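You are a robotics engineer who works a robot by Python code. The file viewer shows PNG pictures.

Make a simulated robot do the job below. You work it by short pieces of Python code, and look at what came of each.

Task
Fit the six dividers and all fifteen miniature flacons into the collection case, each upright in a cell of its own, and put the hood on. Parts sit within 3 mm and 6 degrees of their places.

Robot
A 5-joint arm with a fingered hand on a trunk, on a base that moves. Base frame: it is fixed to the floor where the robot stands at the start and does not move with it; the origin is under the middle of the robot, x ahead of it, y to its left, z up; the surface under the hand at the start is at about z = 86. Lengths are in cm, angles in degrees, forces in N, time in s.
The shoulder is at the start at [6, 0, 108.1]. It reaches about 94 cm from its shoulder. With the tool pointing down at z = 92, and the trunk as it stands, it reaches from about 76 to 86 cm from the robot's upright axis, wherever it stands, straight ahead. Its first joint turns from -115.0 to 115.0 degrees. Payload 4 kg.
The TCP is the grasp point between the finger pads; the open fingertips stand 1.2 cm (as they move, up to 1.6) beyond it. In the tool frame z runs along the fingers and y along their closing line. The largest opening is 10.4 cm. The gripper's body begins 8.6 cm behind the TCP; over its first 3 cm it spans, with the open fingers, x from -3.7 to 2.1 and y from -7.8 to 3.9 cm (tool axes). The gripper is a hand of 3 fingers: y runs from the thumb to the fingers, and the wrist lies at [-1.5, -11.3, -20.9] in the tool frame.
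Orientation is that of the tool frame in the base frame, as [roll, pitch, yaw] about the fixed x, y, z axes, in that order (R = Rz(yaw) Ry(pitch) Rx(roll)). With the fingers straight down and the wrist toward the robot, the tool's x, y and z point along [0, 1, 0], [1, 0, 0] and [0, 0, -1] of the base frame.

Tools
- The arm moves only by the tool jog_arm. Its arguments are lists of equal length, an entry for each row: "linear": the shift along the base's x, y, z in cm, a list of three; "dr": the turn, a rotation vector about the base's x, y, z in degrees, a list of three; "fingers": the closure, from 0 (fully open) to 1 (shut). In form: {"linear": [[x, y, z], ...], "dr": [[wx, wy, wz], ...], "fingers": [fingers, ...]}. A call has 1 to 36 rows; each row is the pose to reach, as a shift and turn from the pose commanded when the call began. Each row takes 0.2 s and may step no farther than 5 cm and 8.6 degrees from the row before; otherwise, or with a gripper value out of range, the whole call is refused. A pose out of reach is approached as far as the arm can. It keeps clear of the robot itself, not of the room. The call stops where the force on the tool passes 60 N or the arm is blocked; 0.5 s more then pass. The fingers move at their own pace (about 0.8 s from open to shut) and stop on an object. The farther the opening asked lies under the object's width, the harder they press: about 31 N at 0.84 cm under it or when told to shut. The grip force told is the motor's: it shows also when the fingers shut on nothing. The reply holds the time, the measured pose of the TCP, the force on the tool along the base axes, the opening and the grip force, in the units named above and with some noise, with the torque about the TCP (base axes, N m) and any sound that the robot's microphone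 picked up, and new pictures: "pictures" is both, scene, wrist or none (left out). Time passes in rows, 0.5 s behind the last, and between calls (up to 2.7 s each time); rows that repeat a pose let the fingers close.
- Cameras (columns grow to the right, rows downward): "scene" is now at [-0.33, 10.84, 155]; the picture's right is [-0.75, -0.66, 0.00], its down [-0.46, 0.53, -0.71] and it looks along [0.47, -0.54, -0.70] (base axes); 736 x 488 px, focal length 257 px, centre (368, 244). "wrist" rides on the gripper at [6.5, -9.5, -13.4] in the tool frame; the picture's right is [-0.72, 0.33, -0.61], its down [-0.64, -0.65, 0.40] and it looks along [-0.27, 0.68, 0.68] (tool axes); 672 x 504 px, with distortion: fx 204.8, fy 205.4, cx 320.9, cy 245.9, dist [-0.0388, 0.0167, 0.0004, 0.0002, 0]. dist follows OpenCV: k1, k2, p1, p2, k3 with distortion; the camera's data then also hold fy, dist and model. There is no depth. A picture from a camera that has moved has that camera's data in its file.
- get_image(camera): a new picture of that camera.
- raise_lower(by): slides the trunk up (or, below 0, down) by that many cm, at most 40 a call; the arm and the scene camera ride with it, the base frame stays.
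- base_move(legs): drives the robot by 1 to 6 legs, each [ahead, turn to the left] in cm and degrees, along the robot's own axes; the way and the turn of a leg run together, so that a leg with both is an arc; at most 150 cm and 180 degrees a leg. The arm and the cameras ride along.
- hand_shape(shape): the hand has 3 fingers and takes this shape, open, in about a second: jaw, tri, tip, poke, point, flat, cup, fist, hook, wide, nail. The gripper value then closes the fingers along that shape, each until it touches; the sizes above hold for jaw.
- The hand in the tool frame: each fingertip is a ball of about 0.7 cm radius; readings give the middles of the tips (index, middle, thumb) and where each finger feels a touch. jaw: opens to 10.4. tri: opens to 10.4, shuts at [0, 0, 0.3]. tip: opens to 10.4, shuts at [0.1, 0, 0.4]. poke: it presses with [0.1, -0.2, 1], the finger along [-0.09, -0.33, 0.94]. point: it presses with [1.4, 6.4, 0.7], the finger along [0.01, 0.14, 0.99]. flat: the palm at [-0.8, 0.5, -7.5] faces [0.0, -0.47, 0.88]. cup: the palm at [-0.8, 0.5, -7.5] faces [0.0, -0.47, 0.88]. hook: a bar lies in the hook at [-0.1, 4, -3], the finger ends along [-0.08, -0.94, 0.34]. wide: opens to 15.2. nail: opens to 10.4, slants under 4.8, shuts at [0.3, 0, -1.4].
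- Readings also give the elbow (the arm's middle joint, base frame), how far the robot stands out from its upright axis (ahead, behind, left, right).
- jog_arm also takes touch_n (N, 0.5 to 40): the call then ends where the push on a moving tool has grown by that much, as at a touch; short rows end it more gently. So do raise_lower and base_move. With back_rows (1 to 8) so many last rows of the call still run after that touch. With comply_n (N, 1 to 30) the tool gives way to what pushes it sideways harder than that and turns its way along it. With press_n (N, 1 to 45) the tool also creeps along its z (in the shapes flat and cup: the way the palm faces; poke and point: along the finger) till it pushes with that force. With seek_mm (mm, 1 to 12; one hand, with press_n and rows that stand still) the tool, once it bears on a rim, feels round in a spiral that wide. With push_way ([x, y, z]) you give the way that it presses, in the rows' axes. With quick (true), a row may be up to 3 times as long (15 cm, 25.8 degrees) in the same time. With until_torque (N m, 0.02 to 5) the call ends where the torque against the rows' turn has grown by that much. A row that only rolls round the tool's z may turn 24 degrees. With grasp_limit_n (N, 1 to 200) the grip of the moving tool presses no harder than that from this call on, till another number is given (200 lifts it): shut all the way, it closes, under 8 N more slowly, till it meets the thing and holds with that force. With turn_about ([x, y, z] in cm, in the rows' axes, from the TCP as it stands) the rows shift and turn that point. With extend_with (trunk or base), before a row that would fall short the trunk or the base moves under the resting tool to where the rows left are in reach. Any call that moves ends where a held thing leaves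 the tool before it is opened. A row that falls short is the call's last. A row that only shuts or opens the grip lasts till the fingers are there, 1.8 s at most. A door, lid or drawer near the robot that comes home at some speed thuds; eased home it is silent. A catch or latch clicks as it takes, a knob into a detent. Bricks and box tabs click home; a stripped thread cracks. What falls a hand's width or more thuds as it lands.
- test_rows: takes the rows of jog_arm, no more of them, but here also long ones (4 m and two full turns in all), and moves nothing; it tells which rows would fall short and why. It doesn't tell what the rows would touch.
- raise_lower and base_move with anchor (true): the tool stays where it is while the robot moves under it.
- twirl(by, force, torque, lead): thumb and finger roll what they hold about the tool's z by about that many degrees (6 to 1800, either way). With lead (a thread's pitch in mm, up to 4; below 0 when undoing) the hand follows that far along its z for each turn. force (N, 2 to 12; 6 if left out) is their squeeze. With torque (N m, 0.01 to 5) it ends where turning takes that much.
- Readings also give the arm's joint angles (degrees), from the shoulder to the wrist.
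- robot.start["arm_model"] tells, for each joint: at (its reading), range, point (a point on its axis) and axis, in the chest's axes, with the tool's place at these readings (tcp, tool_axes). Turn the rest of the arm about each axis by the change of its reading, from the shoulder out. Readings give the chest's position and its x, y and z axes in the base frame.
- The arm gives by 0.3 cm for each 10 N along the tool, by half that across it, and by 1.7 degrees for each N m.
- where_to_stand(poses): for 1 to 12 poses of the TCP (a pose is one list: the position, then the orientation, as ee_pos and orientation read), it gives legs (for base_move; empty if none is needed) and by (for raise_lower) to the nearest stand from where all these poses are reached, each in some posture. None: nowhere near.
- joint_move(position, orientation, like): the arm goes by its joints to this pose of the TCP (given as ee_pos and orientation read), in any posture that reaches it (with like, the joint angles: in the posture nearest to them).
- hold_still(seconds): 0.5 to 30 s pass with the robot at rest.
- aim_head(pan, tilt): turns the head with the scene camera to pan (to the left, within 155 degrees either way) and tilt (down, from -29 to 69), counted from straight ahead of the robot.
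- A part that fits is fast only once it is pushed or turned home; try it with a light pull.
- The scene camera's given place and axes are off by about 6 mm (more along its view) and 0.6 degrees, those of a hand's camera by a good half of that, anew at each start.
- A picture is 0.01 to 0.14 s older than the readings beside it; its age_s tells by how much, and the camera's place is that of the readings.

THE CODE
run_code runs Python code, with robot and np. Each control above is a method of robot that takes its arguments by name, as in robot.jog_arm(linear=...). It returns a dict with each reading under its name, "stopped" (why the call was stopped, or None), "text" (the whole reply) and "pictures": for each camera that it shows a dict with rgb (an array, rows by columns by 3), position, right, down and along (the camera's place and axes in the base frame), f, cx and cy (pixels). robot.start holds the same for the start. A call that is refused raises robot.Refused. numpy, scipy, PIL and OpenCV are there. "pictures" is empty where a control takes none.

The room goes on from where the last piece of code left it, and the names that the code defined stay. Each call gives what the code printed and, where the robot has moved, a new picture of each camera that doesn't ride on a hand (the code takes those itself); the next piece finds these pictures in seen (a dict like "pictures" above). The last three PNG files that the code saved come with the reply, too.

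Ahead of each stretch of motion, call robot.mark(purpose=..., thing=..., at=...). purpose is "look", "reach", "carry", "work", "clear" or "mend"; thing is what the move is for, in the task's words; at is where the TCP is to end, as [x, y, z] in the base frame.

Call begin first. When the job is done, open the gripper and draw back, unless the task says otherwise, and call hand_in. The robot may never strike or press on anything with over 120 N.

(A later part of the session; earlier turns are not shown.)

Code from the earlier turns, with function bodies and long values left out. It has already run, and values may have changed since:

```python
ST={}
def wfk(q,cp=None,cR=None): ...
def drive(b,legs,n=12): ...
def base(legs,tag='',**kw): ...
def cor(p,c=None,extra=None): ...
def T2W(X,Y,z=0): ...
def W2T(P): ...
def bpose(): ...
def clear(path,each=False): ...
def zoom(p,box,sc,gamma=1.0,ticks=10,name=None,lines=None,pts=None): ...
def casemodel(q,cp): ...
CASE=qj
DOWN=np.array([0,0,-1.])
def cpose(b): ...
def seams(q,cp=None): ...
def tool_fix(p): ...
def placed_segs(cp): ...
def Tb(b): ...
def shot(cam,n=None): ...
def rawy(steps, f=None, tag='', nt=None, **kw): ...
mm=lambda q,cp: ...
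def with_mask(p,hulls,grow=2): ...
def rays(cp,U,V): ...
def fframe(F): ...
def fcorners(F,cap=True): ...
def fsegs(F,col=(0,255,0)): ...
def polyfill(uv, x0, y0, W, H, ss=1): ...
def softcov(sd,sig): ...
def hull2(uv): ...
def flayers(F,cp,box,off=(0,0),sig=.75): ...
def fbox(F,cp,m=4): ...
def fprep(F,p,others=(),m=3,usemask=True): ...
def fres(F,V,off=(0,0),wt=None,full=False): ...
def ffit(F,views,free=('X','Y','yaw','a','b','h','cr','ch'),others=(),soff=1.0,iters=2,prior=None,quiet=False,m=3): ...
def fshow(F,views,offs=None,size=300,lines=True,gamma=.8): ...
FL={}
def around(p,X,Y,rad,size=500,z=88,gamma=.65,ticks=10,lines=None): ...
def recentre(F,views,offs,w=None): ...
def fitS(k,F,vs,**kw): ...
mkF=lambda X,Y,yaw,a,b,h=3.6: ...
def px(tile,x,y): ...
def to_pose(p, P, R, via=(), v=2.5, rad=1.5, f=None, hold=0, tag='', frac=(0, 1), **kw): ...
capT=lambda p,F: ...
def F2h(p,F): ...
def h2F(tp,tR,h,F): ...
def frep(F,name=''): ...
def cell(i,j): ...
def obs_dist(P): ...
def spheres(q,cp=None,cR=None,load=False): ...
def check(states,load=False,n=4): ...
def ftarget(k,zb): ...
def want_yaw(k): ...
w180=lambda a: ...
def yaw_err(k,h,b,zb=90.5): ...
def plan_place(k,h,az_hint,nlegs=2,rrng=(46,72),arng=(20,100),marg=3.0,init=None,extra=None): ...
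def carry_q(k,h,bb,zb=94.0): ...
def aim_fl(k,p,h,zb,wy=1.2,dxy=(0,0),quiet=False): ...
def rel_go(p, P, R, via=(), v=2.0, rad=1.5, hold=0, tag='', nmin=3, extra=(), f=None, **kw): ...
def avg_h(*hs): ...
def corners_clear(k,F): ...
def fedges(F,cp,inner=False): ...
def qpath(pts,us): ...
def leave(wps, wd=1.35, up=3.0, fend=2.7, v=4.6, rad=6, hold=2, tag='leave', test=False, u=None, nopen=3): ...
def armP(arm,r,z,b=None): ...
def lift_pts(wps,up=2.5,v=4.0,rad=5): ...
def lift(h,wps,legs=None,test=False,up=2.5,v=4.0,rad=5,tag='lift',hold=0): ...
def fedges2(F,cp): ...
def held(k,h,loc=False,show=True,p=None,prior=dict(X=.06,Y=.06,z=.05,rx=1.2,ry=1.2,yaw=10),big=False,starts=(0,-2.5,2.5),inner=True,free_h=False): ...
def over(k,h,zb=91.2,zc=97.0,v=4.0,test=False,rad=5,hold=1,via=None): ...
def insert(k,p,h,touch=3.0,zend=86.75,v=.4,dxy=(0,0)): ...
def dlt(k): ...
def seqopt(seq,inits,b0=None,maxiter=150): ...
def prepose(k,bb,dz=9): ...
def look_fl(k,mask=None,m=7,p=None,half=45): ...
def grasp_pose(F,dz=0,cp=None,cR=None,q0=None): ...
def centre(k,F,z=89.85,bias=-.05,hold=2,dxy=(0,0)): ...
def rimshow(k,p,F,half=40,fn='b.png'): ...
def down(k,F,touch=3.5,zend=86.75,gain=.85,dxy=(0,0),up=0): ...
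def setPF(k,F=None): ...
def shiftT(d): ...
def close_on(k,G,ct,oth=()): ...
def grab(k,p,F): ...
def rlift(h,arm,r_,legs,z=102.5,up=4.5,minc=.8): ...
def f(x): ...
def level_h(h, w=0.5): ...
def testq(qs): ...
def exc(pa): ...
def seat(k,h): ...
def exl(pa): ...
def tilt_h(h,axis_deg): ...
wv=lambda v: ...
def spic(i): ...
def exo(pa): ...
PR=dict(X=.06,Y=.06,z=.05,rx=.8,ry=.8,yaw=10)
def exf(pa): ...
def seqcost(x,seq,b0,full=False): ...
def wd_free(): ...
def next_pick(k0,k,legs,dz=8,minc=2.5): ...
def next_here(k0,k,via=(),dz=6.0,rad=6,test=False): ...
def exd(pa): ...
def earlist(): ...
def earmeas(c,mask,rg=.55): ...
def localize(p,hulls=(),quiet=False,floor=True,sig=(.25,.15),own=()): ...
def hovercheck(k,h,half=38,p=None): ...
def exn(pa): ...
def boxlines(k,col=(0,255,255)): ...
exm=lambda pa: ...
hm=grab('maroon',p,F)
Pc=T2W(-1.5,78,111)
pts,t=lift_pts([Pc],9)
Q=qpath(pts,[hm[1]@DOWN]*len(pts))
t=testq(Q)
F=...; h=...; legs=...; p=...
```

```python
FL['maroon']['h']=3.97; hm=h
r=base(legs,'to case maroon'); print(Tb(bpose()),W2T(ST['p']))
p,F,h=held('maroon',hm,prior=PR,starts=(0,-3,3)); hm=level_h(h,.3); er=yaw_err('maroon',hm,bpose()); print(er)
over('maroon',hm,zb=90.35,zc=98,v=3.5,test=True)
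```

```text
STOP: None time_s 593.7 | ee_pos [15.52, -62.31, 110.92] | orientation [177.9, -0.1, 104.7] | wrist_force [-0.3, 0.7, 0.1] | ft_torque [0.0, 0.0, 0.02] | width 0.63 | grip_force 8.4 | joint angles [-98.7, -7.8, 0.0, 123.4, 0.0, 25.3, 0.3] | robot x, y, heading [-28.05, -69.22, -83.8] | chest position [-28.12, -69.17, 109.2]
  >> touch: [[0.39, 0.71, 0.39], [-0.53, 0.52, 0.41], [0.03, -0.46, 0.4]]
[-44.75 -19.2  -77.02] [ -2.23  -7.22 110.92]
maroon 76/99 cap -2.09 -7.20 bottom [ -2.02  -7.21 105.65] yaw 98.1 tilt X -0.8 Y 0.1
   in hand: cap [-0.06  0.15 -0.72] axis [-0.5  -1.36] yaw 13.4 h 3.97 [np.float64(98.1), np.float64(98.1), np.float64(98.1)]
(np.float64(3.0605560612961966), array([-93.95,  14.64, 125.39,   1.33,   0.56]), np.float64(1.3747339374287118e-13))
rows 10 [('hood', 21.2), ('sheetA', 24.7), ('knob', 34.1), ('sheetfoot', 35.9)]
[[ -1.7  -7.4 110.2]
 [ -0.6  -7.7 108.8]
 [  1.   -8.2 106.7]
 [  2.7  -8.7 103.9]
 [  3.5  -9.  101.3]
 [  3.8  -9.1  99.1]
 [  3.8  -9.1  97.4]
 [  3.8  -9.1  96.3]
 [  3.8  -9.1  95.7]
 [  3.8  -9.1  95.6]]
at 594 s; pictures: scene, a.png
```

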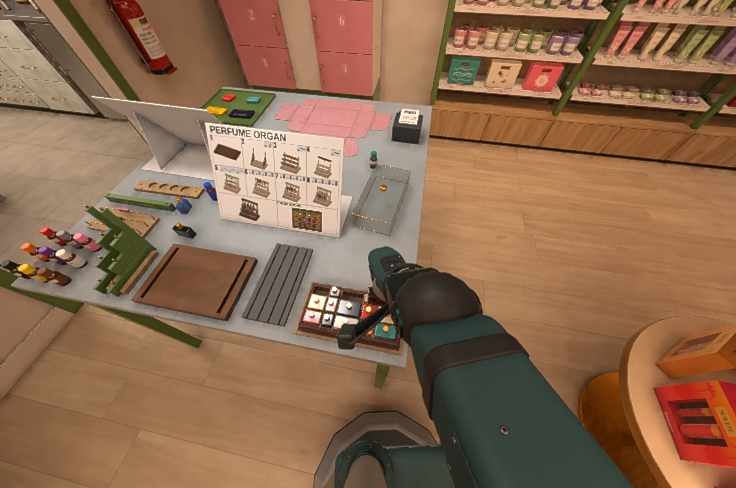

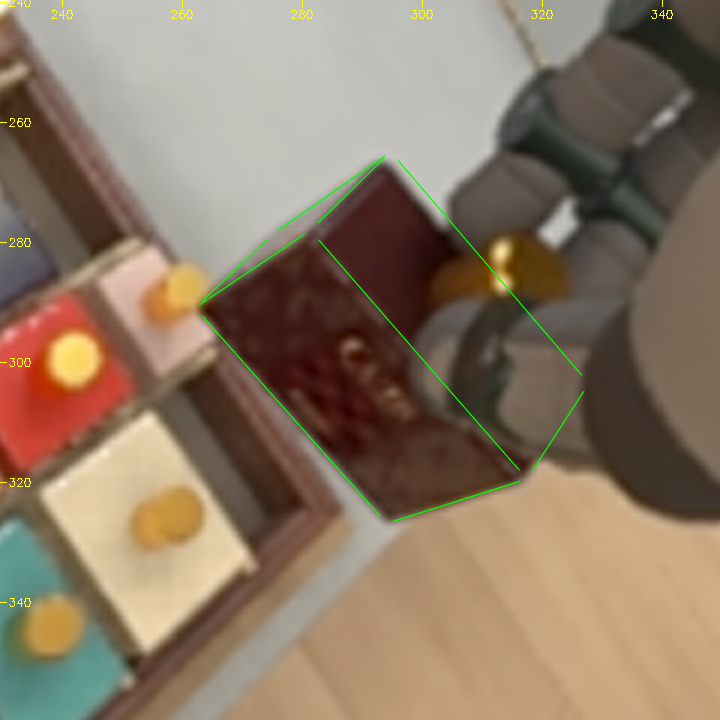

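```python
legs,bb=plan_place('maroon',hm,14,1,rrng=(46,72),arng=(20,96),marg=4,init=[[-3,0]])
r=base(legs,'trim maroon'); print(Tb(bpose()))
p,F,h=held('maroon',hm,prior=PR,starts=(0,-3,3),show=False); hm=level_h(h,.3); er=yaw_err('maroon',hm,bpose()); print(er)
if abs(er[0])<2.6:
    r=over('maroon',hm,zb=90.5,zc=98,v=3.5,hold=3)
    p,F,h,F0=hovercheck('maroon',hm,40)
```

```text
legs [[-2.66, -0.0]] end [-45.3 -16.6 -77. ] az 13.8 r 49.8 arm 90.8 yaw err 0.01 ik 0.00 {'legR': 5.3, 'table': 11.0}
  arm as it is: [('case', 12.5), ('hood', 30.3), ('sheetA', 33.5), ('sheetfoot', 39.0)] ends at [ -2.9  -4.5 110.9]
STOP: None time_s 595.0 | ee_pos [15.19, -59.56, 110.85] | orientation [177.9, -0.1, 104.7] | wrist_force [-0.1, 0.5, -0.9] | ft_torque [0.03, 0.01, 0.0] | width 0.63 | grip_force 9.0 | joint angles [-98.7, -7.8, 0.0, 123.4, 0.0, 25.3, 0.3] | robot x, y, heading [-28.38, -66.34, -83.9] | chest position [-28.26, -66.63, 109.3]
  >> touch: [[0.36, 0.7, 0.4], [-0.56, 0.47, 0.37], [-0.04, -0.44, 0.3]]
[-45.19 -16.7  -77.02]
maroon 73/100 cap -2.50 -4.61 bottom [ -2.43  -4.63 105.68] yaw 98.6 tilt X -0.8 Y 0.2
   in hand: cap [-0.05  0.13 -0.77] axis [-0.51 -1.44] yaw 12.9 h 3.97 [np.float64(98.6), np.float64(98.6), np.float64(98.6)]
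(np.float64(0.5908253708098954), array([-91.01,  14.42, 126.06,   0.82,   0.57]), np.float64(7.850682880779546e-14))
rows 10 [('hood', 21.1), ('sheetA', 24.7), ('knob', 34.1), ('sheetfoot', 35.9)]
STOP: None time_s 597.6 | ee_pos [21.14, -64.77, 95.8] | orientation [178.1, -0.4, 96.8] | wrist_force [-0.4, 0.0, -0.7] | ft_torque [-0.01, 0.01, -0.01] | width 0.63 | grip_force 8.6 | joint angles [-91.1, 14.1, 0.0, 126.1, 0.0, 0.9, 0.7] | robot x, y, heading [-28.38, -66.34, -83.9] | chest position [-28.26, -66.59, 109.3]
  >> mean force: [-0.04, -0.16, -0.8]
  >> touch: [[0.42, 0.69, 0.44], [-0.66, 0.54, 0.42], [0.0, -0.46, 0.31]]
  >> joints allow a turn about the tool's z of: [0.0, 0.0]
loc: shift [-0.03  0.05  0.04] rot [ 0.02 -0.1  -0.02] score 100 [(50, 0.11), (62, 0.1), (0, 0)] ears [] []
maroon 78/102 cap 3.85 -8.96 bottom [ 3.87 -8.95 90.58] yaw 90.2 tilt X -0.2 Y -0.1
   in hand: cap [-0.06  0.14 -0.77] axis [-0.28 -1.73] yaw 13.4 h 3.97 [np.float64(90.2), np.float64(90.2), np.float64(90.2)]
   room -X 0.07 +X 0.23 -Y 0.31 +Y -0.00
   by the earlier hold cap 3.86 -8.96 bottom [ 3.89 -8.96 90.58] yaw 90.6 tilt X -0.3 Y -0.1
   room -X 0.06 +X 0.20 -Y 0.30 +Y -0.00
cmd [ 3.81 -9.07 95.69] meas [ 3.64 -8.99 95.8 ] pic [ 3.73 -8.98 95.72]
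at 598 s; pictures: scene, a.png, b.png
```

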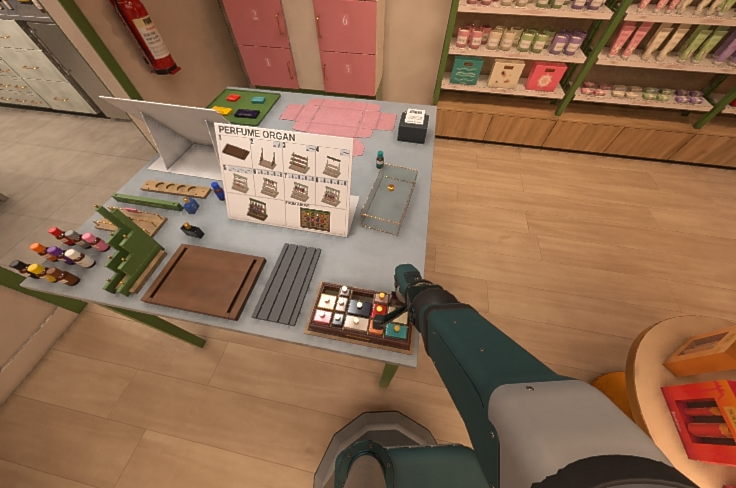

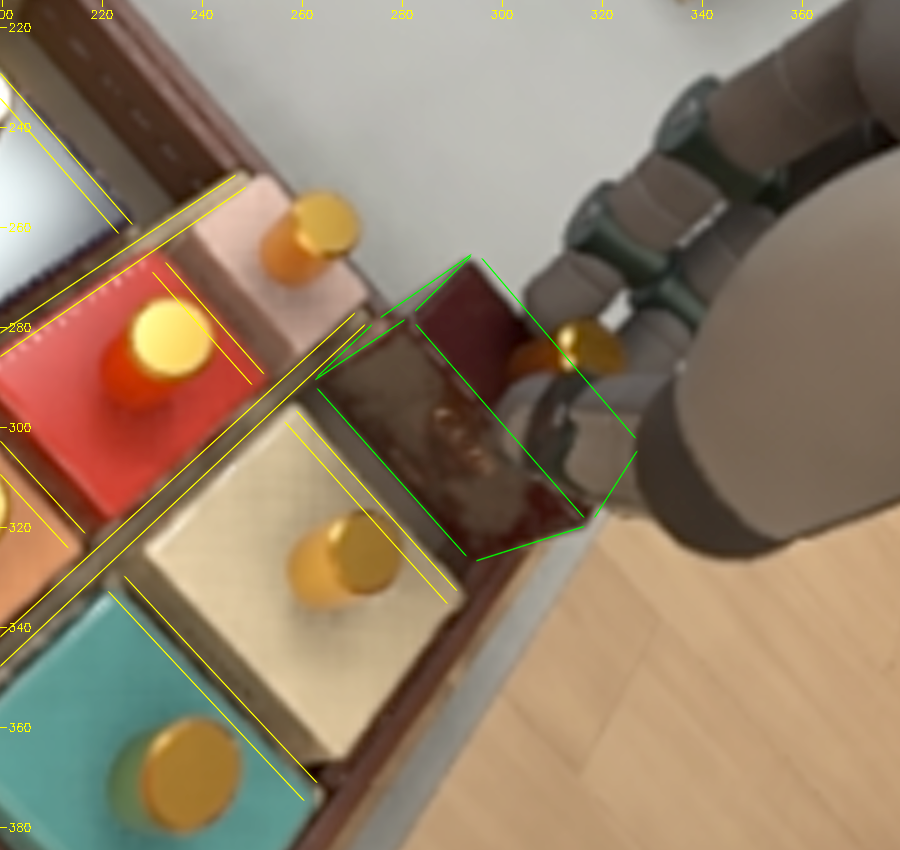

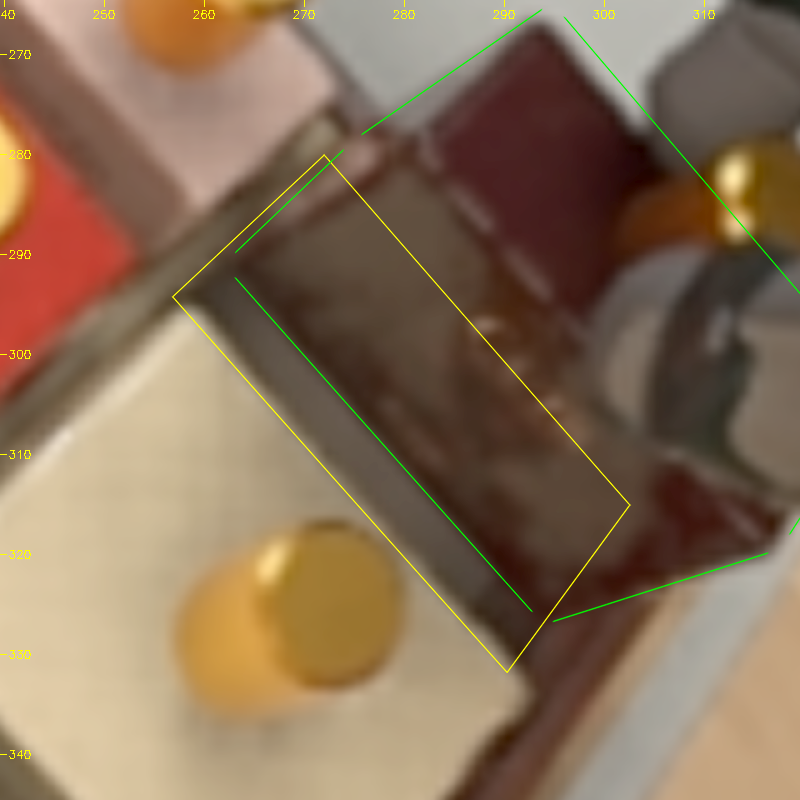

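```python
hm=avg_h(hm,h)
r=centre('maroon',h2F(*tool_fix(p),hm,FL['maroon']),z=89.9,bias=0,dxy=(-.02,0))
p,F,h,F0=hovercheck('maroon',hm,40)
c=cor(p); zoom(c,(110,200,330,420),4,.8,20,'c.png',lines=[s[:2]+((0,255,255),) for s in casemodel(CASE,c) if s[0][2]>88]+[s[:2]+((255,0,255),) for s in seams(CASE)]+[s[:2]+((255,255,0),) for s in placed_segs(c)])
```

```text
shift [ 0.06 -0.15 -0.68]
STOP: None time_s 598.5 | ee_pos [21.33, -64.92, 95.18] | orientation [178.0, -0.5, 96.6] | wrist_force [-0.2, 0.6, -1.2] | ft_torque [0.0, 0.0, -0.03] | width 0.63 | grip_force 7.8 | joint angles [-90.9, 15.1, 0.0, 126.3, 0.0, -0.3, 0.6] | robot x, y, heading [-28.38, -66.34, -83.9] | chest position [-28.27, -66.59, 109.3]
  >> mean force: [0.1, -0.04, -0.79]
  >> touch: [[0.35, 0.66, 0.45], [-0.59, 0.45, 0.39], [0.02, -0.57, 0.32]]
  >> joints allow a turn about the tool's z of: [0.0, 0.0]
loc: shift [-0.03  0.07  0.02] rot [ 0.12 -0.11 -0.01] score 116 [(60, 0.13), (63, 0.11), (0, 0)] ears [0.3] [(5, 4)]
maroon 76/101 cap 3.97 -9.10 bottom [ 4.   -9.1  89.88] yaw 90.2 tilt X -0.4 Y -0.0
   in hand: cap [-0.06  0.15 -0.76] axis [-0.39 -1.67] yaw 13.3 h 3.97 [np.float64(90.2), np.float64(90.3), np.float64(90.2)]
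   room -X 0.19 +X 0.11 -Y 0.17 +Y 0.14
   by the earlier hold cap 3.97 -9.10 bottom [ 3.99 -9.09 89.89] yaw 90.4 tilt X -0.3 Y -0.1
   room -X 0.18 +X 0.11 -Y 0.17 +Y 0.14
cmd [ 3.87 -9.24 95.02] meas [ 3.85 -9.12 95.18] pic [ 3.83 -9.16 95.06]
at 599 s; pictures: scene, a.png, b.png, c.png
```

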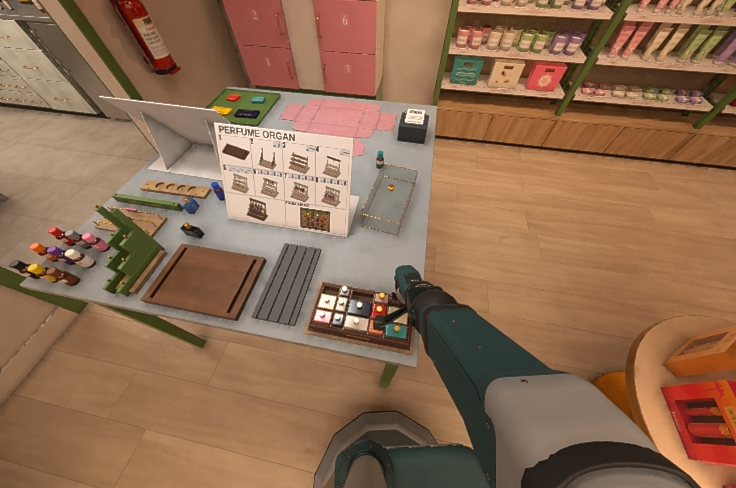

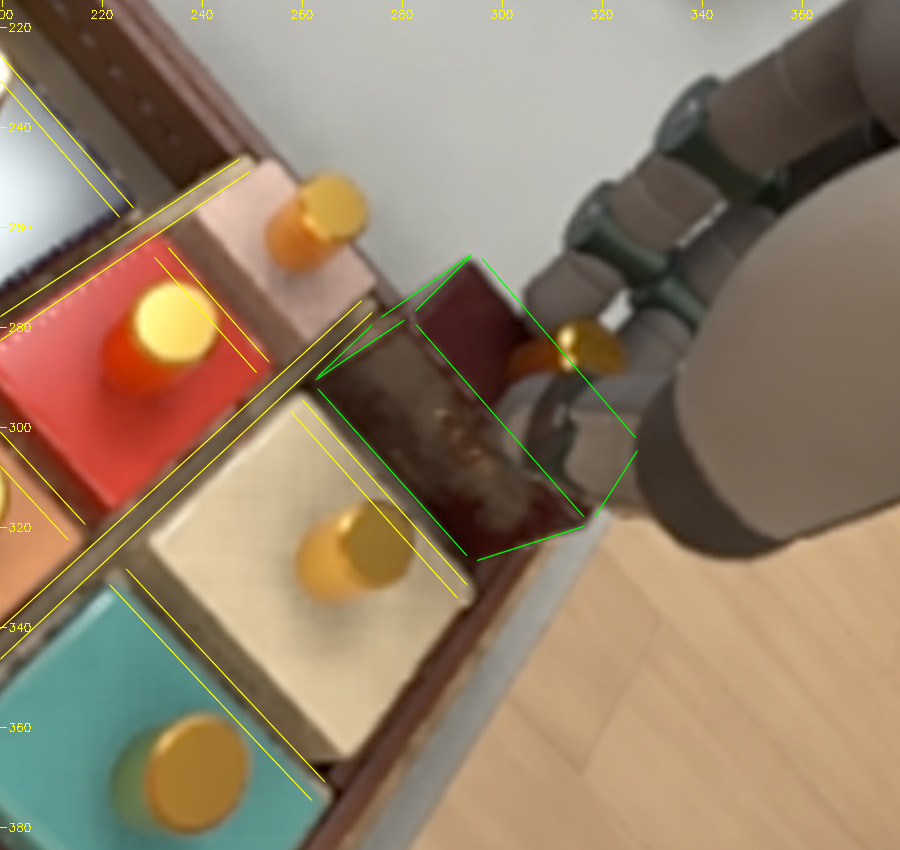

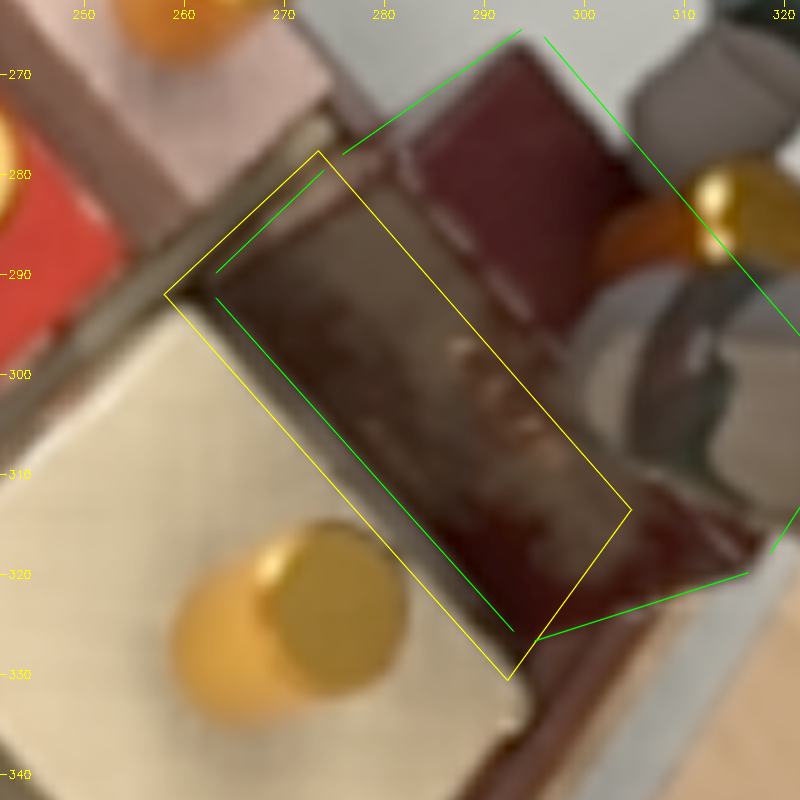

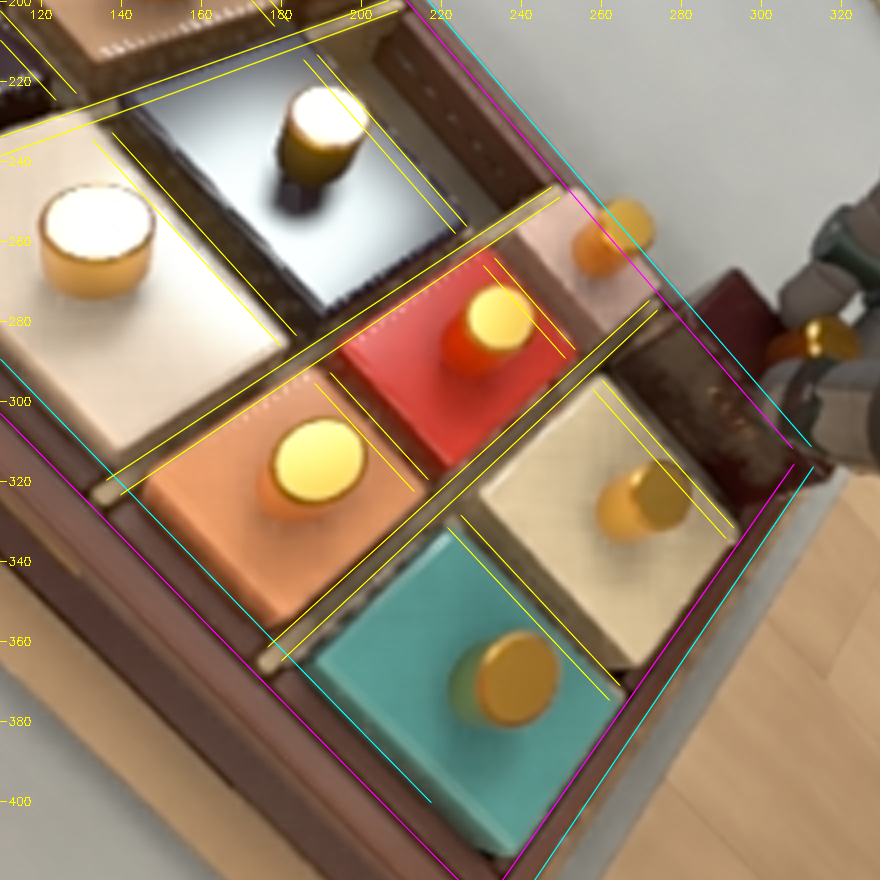

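```python
import inspect
robot.mark(purpose="carry", thing="maroon flacon", at=[float(x) for x in T2W(3.95,-9.1,91.8)])
r=down('maroon',F0,gain=.8,zend=86.85)
p2,F2=seat('maroon',hm)
print(F2)
```

```text
STOP: None time_s 600.7 | ee_pos [21.26, -64.83, 92.2] | orientation [178.1, -0.3, 96.6] | wrist_force [-0.8, -0.6, 1.7] | ft_torque [0.01, 0.0, -0.02] | width 0.63 | grip_force 8.0 | joint angles [-90.9, 19.0, 0.0, 127.1, 0.0, -5.1, 0.5] | robot x, y, heading [-28.38, -66.34, -83.9] | chest position [-28.29, -66.59, 109.31]
  >> touch: [[0.46, 0.66, 0.24], [-0.61, 0.49, 0.42], [0.03, -0.54, 0.32]]
  >> joints allow a turn about the tool's z of: [0.0, 0.0]
   shift -0.03 -0.01 went -2.98 of -3.04
loc: shift [ 0.01 -0.03 -0.02] rot [-0.06 -0.15 -0.  ] score 111 [(56, 0.12), (69, 0.09), (0, 0)] ears [] []
maroon cap 3.97 -9.17 bottom [ 4.01 -9.17 86.98] yaw 90.3 tilt X -0.4 Y -0.0
   room -X 0.20 +X 0.09 -Y 0.10 +Y 0.21
{'X': np.float64(3.9720223764764153), 'Y': np.float64(-9.169974765855967), 'yaw': np.float64(90.2984792087322), 'a': np.float64(4.913117309520399), 'b': np.float64(2.097494266263369), 'h': 3.97, 'cr': 0.62, 'ch': 2.0, 'z': np.float64(86.97589990307036), 'rx': np.float64(-0.4080990982289271), 'ry': np.float64(-0.024124143554233875)}
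at 601 s; pictures: scene, b.png
```

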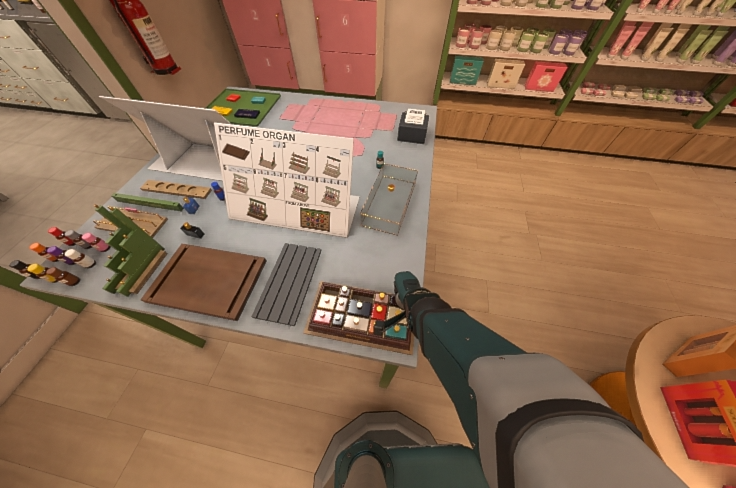

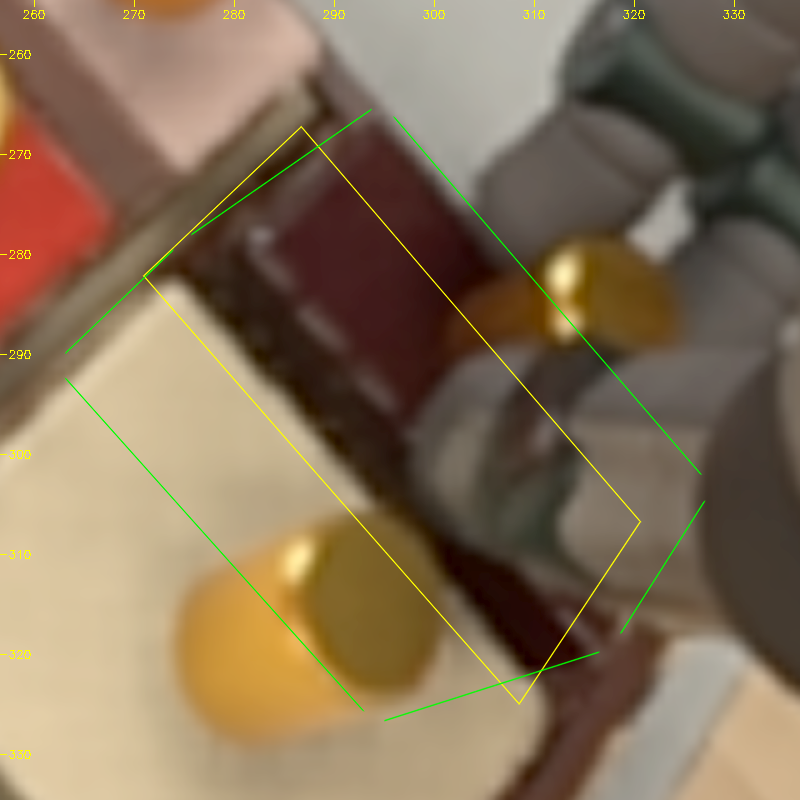

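```python
setPF('maroon',F2)
import types
names=[n for n,v in globals().items() if isinstance(v,types.FunctionType) and not n.startswith('_')]
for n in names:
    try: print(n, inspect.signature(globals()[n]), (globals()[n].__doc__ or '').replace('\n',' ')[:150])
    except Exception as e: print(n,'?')
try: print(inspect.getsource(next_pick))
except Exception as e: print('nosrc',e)
```

```text
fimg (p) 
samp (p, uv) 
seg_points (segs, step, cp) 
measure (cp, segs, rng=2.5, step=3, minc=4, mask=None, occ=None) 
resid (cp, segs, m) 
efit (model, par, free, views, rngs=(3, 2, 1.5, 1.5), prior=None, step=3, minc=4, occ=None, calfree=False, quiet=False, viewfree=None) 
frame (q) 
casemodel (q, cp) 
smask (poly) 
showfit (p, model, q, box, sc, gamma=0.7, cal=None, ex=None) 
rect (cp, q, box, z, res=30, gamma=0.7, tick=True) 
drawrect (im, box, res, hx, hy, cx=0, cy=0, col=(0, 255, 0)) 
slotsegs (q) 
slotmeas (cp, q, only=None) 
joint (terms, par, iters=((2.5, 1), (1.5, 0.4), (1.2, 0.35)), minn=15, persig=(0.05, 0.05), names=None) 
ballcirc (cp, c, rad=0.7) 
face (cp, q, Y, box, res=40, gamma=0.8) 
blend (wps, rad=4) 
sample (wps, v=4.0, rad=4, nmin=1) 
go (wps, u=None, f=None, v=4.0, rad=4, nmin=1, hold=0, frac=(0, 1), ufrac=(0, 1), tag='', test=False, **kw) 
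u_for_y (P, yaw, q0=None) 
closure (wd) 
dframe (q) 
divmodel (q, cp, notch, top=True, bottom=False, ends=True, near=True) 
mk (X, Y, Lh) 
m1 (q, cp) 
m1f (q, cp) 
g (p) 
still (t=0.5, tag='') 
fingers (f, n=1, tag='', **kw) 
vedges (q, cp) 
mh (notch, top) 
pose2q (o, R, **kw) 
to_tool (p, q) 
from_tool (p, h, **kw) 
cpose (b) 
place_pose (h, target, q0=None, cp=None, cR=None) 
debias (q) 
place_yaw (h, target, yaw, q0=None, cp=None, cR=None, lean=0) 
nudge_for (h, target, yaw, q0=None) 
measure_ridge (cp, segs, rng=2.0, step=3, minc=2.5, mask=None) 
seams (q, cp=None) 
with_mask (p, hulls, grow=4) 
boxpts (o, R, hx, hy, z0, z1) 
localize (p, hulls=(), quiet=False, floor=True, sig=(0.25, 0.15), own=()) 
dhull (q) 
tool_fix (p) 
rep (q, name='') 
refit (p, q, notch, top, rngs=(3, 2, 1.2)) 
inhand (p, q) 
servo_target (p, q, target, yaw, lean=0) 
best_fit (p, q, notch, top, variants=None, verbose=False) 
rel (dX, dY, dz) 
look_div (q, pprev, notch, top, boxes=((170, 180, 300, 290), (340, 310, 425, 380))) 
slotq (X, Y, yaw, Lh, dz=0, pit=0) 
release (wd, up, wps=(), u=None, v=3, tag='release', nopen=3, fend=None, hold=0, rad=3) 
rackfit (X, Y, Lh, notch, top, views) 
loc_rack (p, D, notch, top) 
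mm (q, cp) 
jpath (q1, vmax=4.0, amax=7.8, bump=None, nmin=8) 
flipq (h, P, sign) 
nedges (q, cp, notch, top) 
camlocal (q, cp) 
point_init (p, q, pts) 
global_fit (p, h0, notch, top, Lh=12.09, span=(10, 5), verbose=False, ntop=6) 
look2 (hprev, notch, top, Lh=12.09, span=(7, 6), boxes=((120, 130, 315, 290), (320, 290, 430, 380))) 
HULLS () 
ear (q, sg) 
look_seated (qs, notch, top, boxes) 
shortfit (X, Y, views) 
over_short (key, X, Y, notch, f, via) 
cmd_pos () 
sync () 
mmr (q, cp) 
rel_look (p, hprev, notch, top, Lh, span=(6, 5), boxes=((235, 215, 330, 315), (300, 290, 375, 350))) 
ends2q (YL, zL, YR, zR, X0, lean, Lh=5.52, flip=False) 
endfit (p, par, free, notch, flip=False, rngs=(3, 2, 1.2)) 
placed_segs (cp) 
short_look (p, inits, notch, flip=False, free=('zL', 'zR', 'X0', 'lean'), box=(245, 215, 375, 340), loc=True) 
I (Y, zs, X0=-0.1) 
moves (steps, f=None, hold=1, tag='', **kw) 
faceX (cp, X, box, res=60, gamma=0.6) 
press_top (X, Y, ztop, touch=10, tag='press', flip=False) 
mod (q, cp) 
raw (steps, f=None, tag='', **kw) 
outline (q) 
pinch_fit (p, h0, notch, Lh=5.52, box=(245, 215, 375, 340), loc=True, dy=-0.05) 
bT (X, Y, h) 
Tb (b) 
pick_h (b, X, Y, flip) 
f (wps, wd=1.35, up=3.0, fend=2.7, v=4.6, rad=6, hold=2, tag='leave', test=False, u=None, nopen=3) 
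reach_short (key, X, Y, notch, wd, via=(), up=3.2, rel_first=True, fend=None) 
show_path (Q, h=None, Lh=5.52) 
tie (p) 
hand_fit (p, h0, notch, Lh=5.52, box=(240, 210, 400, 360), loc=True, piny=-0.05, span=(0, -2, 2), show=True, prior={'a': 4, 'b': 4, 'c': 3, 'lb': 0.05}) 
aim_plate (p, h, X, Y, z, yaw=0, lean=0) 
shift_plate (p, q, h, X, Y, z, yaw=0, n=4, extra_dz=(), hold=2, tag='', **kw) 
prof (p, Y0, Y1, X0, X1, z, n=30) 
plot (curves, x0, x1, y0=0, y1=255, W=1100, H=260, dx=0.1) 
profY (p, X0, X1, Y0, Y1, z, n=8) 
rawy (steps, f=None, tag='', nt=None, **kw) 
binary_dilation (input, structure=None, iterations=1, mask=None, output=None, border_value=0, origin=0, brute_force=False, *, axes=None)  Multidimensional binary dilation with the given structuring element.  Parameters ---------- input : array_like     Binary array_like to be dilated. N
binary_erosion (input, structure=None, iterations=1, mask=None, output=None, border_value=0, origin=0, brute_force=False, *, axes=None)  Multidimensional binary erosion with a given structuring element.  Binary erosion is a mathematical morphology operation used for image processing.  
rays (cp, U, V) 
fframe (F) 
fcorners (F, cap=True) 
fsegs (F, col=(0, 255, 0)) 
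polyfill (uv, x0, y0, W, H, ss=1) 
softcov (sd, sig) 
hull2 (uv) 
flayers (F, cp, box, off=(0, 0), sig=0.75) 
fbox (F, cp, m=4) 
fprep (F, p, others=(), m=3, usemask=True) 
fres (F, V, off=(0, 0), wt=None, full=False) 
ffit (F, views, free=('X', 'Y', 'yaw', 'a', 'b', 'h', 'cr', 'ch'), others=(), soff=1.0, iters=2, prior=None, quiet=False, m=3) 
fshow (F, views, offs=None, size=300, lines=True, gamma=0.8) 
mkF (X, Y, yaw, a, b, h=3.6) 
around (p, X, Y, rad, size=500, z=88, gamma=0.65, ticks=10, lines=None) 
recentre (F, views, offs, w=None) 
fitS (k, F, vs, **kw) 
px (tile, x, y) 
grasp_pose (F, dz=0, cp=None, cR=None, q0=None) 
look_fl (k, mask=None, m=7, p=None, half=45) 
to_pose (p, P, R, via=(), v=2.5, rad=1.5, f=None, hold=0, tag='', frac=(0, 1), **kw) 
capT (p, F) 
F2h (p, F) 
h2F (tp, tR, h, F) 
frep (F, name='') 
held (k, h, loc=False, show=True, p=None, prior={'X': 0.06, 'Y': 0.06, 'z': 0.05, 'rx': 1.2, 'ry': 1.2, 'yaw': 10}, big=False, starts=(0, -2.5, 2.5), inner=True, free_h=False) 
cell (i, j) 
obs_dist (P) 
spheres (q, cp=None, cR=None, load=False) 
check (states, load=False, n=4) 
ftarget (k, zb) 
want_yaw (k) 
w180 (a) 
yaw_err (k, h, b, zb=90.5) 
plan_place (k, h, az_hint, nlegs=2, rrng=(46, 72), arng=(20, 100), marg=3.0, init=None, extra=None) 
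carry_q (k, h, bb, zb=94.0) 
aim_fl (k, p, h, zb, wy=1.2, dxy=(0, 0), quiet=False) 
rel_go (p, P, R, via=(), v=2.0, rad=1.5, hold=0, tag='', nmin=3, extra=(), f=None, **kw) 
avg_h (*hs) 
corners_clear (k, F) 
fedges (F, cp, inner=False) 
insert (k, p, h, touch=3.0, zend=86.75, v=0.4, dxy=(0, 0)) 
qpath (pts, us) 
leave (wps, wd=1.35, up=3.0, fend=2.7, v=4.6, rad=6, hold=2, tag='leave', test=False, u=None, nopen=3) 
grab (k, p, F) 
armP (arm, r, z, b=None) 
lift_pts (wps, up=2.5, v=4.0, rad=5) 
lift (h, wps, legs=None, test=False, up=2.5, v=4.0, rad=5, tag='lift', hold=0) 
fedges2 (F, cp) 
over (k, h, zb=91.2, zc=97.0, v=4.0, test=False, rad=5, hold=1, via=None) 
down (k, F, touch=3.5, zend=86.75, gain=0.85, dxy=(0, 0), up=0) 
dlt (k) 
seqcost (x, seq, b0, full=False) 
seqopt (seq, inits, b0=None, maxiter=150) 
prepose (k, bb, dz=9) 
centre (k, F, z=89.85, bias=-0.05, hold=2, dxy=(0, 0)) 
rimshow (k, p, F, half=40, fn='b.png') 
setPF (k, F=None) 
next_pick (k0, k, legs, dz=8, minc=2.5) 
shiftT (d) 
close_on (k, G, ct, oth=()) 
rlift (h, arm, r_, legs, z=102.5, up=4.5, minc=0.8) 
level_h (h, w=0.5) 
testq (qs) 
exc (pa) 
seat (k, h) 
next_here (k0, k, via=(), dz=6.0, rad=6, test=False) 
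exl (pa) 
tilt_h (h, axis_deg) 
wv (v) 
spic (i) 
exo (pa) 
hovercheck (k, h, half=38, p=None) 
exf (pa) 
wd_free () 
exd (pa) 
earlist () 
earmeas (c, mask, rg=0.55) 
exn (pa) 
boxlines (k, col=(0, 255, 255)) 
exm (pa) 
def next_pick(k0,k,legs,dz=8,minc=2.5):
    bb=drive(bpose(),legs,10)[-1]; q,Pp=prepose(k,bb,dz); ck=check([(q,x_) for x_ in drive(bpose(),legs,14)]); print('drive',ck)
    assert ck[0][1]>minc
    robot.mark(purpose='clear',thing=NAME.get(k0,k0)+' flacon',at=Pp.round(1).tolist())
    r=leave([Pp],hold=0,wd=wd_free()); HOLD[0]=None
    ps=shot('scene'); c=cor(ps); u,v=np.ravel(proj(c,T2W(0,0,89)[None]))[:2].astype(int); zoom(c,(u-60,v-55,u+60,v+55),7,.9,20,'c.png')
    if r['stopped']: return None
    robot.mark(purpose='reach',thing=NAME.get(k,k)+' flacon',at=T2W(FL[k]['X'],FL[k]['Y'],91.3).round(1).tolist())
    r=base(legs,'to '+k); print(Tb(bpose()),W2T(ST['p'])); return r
at 601 s; pictures: none, as the robot has not moved
```

```python
print(Tb(bpose()), dlt('black'), dlt('blue'))
inits=[[[-20,5],[-20,5],[25,5],[25,10]],[[-35,0],[-5,10],[40,-10],[20,20]],[[-15,-10],[-25,20],[20,-20],[35,30]]]
x=seqopt([('black',dlt('black'),2,2,(28.5,40))],inits)
for legs in ([x[0],x[1]],):
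    bb=drive(bpose(),legs,10)[-1]
    for dz in (8,4,0):
        q=grasp_pose(FL['black'],dz,*cpose(bb))[2]; print(dz,q.round(1),check([(q,bb)]))
```

```text
[-45.22 -16.66 -77.04] 4.797864931581358 82.95834071106532
cost 3.0443234683880953
black pick az 28 r 75 arm 97 [[-43.1, -11.1], [-2.5, 19.3]] [-51.  28. -69.]
black place az 33 r 53 arm 97 [[41.2, -24.4], [12.5, 29.3]] [-42. -24. -64.]
8 [-97.3  49.8  60.1  30.8  -0. ] [('frames1', 4.3), ('frames2', 5.9), ('black', 6.6), ('frames3', 8.1)]
4 [-97.3  52.3  62.2  26.2  -0. ] [('black', 2.6), ('frames1', 3.2), ('frames2', 4.6), ('frames3', 6.3)]
0 [-97.3  55.3  63.3  22.1  -0. ] [('black', -1.4), ('frames1', 2.8), ('frames2', 4.0), ('frames3', 4.7)]
at 601 s; pictures: none, as the robot has not moved
```

```python
legs=x[:2].round(1).tolist(); print(legs)
pa=drive(bpose(),legs,14); bb=pa[-1]
for dz in (8,11):
    q,Pp=prepose('black',bb,dz); print(W2T(Pp).round(1),check([(q,x_) for x_ in pa]))
    print([W2T(wfk(q,*cpose(b_))[0]).round(0).tolist() for b_ in pa[::3]])
print(clear(pa,True)); print(ST['r']['fingertips'],wd_free())
```

```text
[[-43.1, -11.1], [-2.5, 19.3]]
at the stand [16.2 59.9 99.4] [-97.3  49.8  60.1  30.8  -0. ] 0.0
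[26.1  4.9 99.4] [('sheetA', 2.9), ('frames1', 4.3), ('sheetfoot', 4.7), ('hood', 5.8)]
[[26.0, 7.0, 99.0], [25.0, 13.0, 99.0], [24.0, 19.0, 99.0], [24.0, 25.0, 99.0], [23.0, 31.0, 99.0], [23.0, 37.0, 99.0], [22.0, 43.0, 99.0], [20.0, 49.0, 99.0], [19.0, 54.0, 99.0], [16.0, 60.0, 99.0]]
at the stand [ 16.2  59.9 102.4] [-97.3  48.4  57.7  34.6  -0. ] 0.0
[ 26.1   4.9 102.4] [('sheetA', 4.3), ('frames1', 4.7), ('sheetfoot', 4.7), ('frames2', 7.4)]
[[26.0, 7.0, 102.0], [25.0, 13.0, 102.0], [24.0, 19.0, 102.0], [24.0, 25.0, 102.0], [23.0, 31.0, 102.0], [23.0, 37.0, 102.0], [22.0, 43.0, 102.0], [20.0, 49.0, 102.0], [19.0, 54.0, 102.0], [16.0, 60.0, 102.0]]
{'legR': 5.5, 'legL': 45.2, 'legRR': 119.6, 'basket': 17.8, 'foot': 78.4, 'cab': 71.5, 'tier': 69.4, 'table': 11.9}
[[0.66, 1.11, 0.36], [-1.13, 0.84, 0.36], [0.05, -1.13, 0.22]] 1.3599999999999999
at 601 s; pictures: none, as the robot has not moved
```

```python
r=next_pick('maroon','black',legs,dz=10)
```

```text
at the stand [ 16.2  59.9 101.4] [-97.3  48.8  58.6  33.3  -0. ] 0.0
drive [('sheetA', 3.8), ('frames1', 4.6), ('sheetfoot', 4.7), ('frames2', 7.0)]
rows 15 [('sheetA', 5.0), ('case', 5.7), ('hood', 7.6), ('sheetfoot', 11.1)]
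STOP: None time_s 605.0 | ee_pos [45.08, -53.65, 101.45] | orientation [178.0, 0.1, 103.6] | wrist_force [-0.1, -0.5, 0.3] | ft_torque [0.01, 0.0, 0.0] | width 2.68 | grip_force 0.0 | joint angles [-97.2, 49.1, 0.0, 57.5, 0.0, 34.4, -0.1] | robot x, y, heading [-28.38, -66.34, -83.9] | chest position [-28.26, -66.58, 109.3]
  >> joints allow a turn about the tool's z of: [0.0, 0.0]
STOP: None time_s 609.0 | ee_pos [41.71, 2.35, 101.5] | orientation [178.0, 0.1, 111.7] | wrist_force [0.7, 1.2, -0.1] | ft_torque [-0.01, -0.02, -0.01] | width 2.68 | grip_force 0.0 | joint angles [-97.2, 49.1, 0.0, 57.6, 0.0, 34.3, -0.2] | robot x, y, heading [-28.86, -20.99, -75.5] | chest position [-29.13, -20.74, 109.18]
[-51.49  28.76 -68.81] [ 16.11  60.09 101.5 ]
at 609 s; pictures: scene, c.png
```

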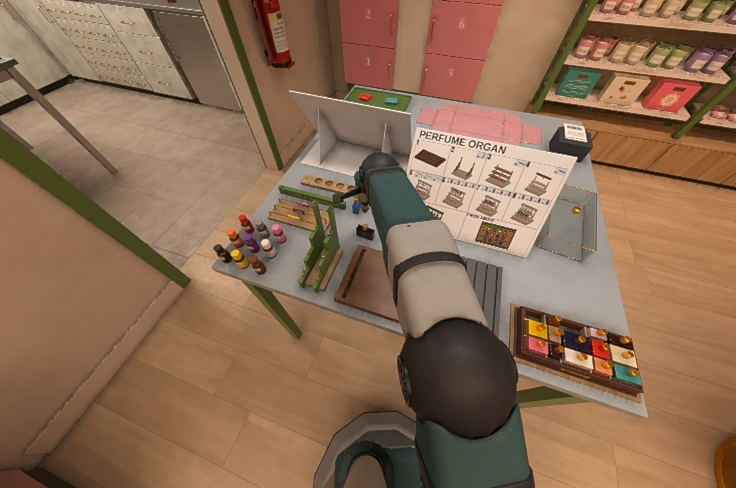

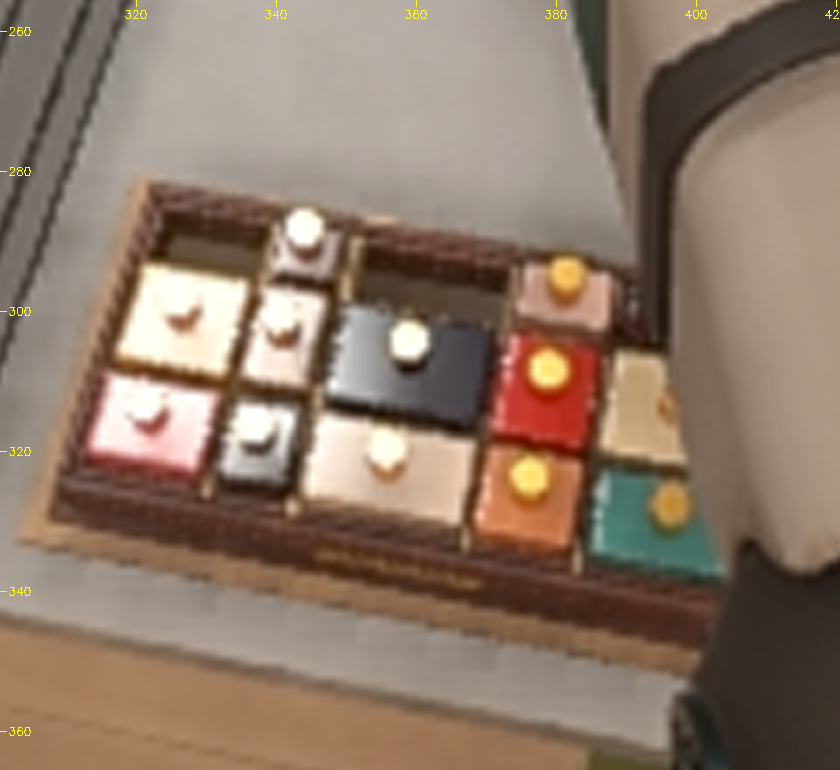

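```python
p,F=look_fl('black'); print({a:round(float(b),2) for a,b in F.items()})
c=cor(p); zoom(c,(0,0,672,504),1.5,.8,50,'c.png',lines=sum([boxlines(k) for k in ('frames1','frames2','frames3','frames4','blueb')],[]))
```

```text
X=16.35(0.01) Y=59.72(0.00) yaw=85.73(0.08) h=3.76(0.01) ch=1.99(0.01) rms [12.3] offs [[0.0, 0.0]]
X=16.30(0.01) Y=59.73(0.00) yaw=85.63(0.09) a=5.64(0.01) b=2.02(0.02) h=3.90(0.03) ch=1.93(0.02) rms [12.2] offs [[0.0, 0.0]]
   moved from the estimate by [-0.04 -0.12  0.53] dims 5.7 2.1
{'X': 16.35, 'Y': 59.72, 'yaw': 85.73, 'a': 5.7, 'b': 2.1, 'h': 3.76, 'cr': 0.62, 'ch': 1.99}
at 609 s; pictures: a.png, b.png, c.png
```

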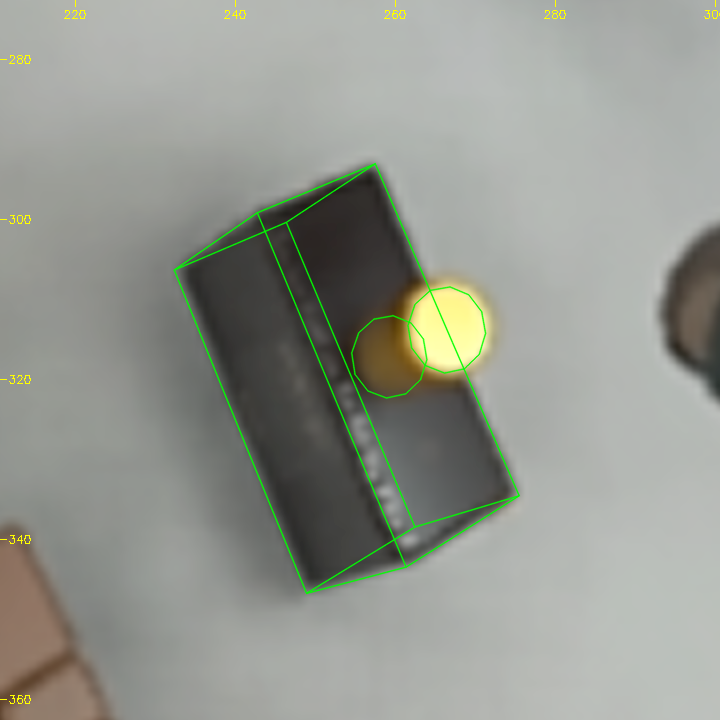

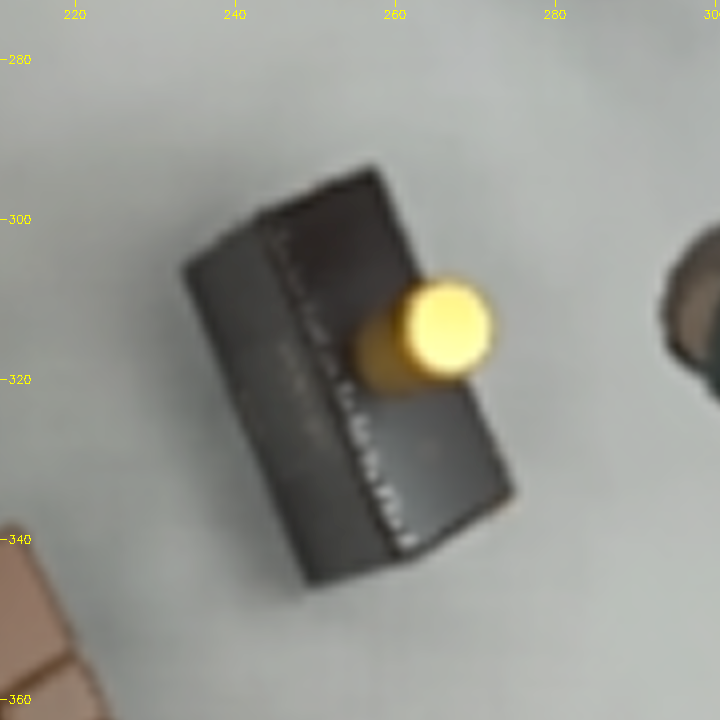

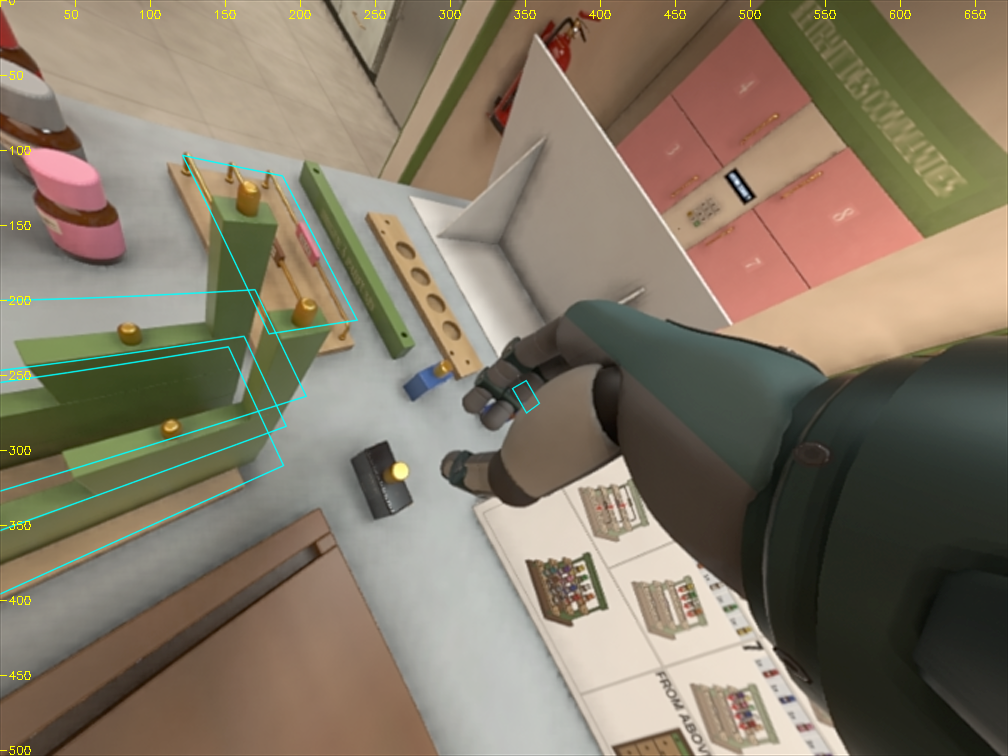

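```python
F=dict(F,h=3.88,ch=2.0,X=16.32)
for dz in (6,3,0): print(check([(grasp_pose(F,dz)[2],None)]))
pblack=p
hk=grab('black',p,F); print(hk)
```

```text
[('frames1', 4.0), ('black', 4.6), ('frames2', 5.1), ('frames3', 7.2)]
[('black', 1.6), ('frames1', 3.0), ('frames2', 4.6), ('frames3', 5.8)]
[('black', -1.4), ('frames1', 2.8), ('frames2', 4.1), ('frames3', 4.8)]
STOP: None time_s 611.1 | ee_pos [41.8, 2.16, 91.22] | orientation [178.0, -0.1, 111.0] | wrist_force [-0.1, -0.4, -0.1] | ft_torque [-0.02, -0.05, -0.01] | width 2.68 | grip_force 0.1 | joint angles [-97.0, 55.5, 0.0, 62.8, 0.0, 22.7, 0.4] | robot x, y, heading [-28.86, -20.99, -75.6] | chest position [-29.11, -20.77, 109.18]
  >> mean force: [0.05, -0.16, -0.21]
  >> joints allow a turn about the tool's z of: [0.0, 0.0]
X=16.48(0.00) Y=59.80(0.00) yaw=85.77(0.10) rms [9.6] offs [[0.0, 0.0]]
cap top in tool [-0.18  0.18 -0.56]
STOP: None time_s 612.8 | ee_pos [42.07, 2.06, 91.45] | orientation [178.0, -0.1, 111.0] | wrist_force [-0.1, -0.2, 0.7] | ft_torque [0.03, -0.02, -0.02] | width 0.7 | grip_force 5.8 | joint angles [-97.0, 55.7, 0.0, 62.3, 0.0, 23.0, 0.4] | robot x, y, heading [-28.86, -20.99, -75.6] | chest position [-29.12, -20.77, 109.18]
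  >> mean force: [0.07, 0.15, 0.35]
  >> touch: [[0.18, 0.78, 0.43], [-0.65, 0.41, 0.42], [-0.05, -0.6, 0.27]]
  >> joints allow a turn about the tool's z of: [0.0, 0.0]
[[0.61, 1.11, 0.41], [-1.13, 0.83, 0.41], [-0.04, -1.12, 0.33]]
X=16.54(0.00) Y=59.66(0.00) yaw=85.51(0.09) rms [10.7] offs [[0.0, 0.0]]
cap top in tool [-0.2   0.1  -0.37]
(array([-0.22, -0.11,  5.51]), array([[ 0.84,  0.54,  0.  ],
       [ 0.53, -0.84,  0.04],
       [ 0.02, -0.03, -1.  ]]))
at 613 s; pictures: scene, b.png, a.png
```

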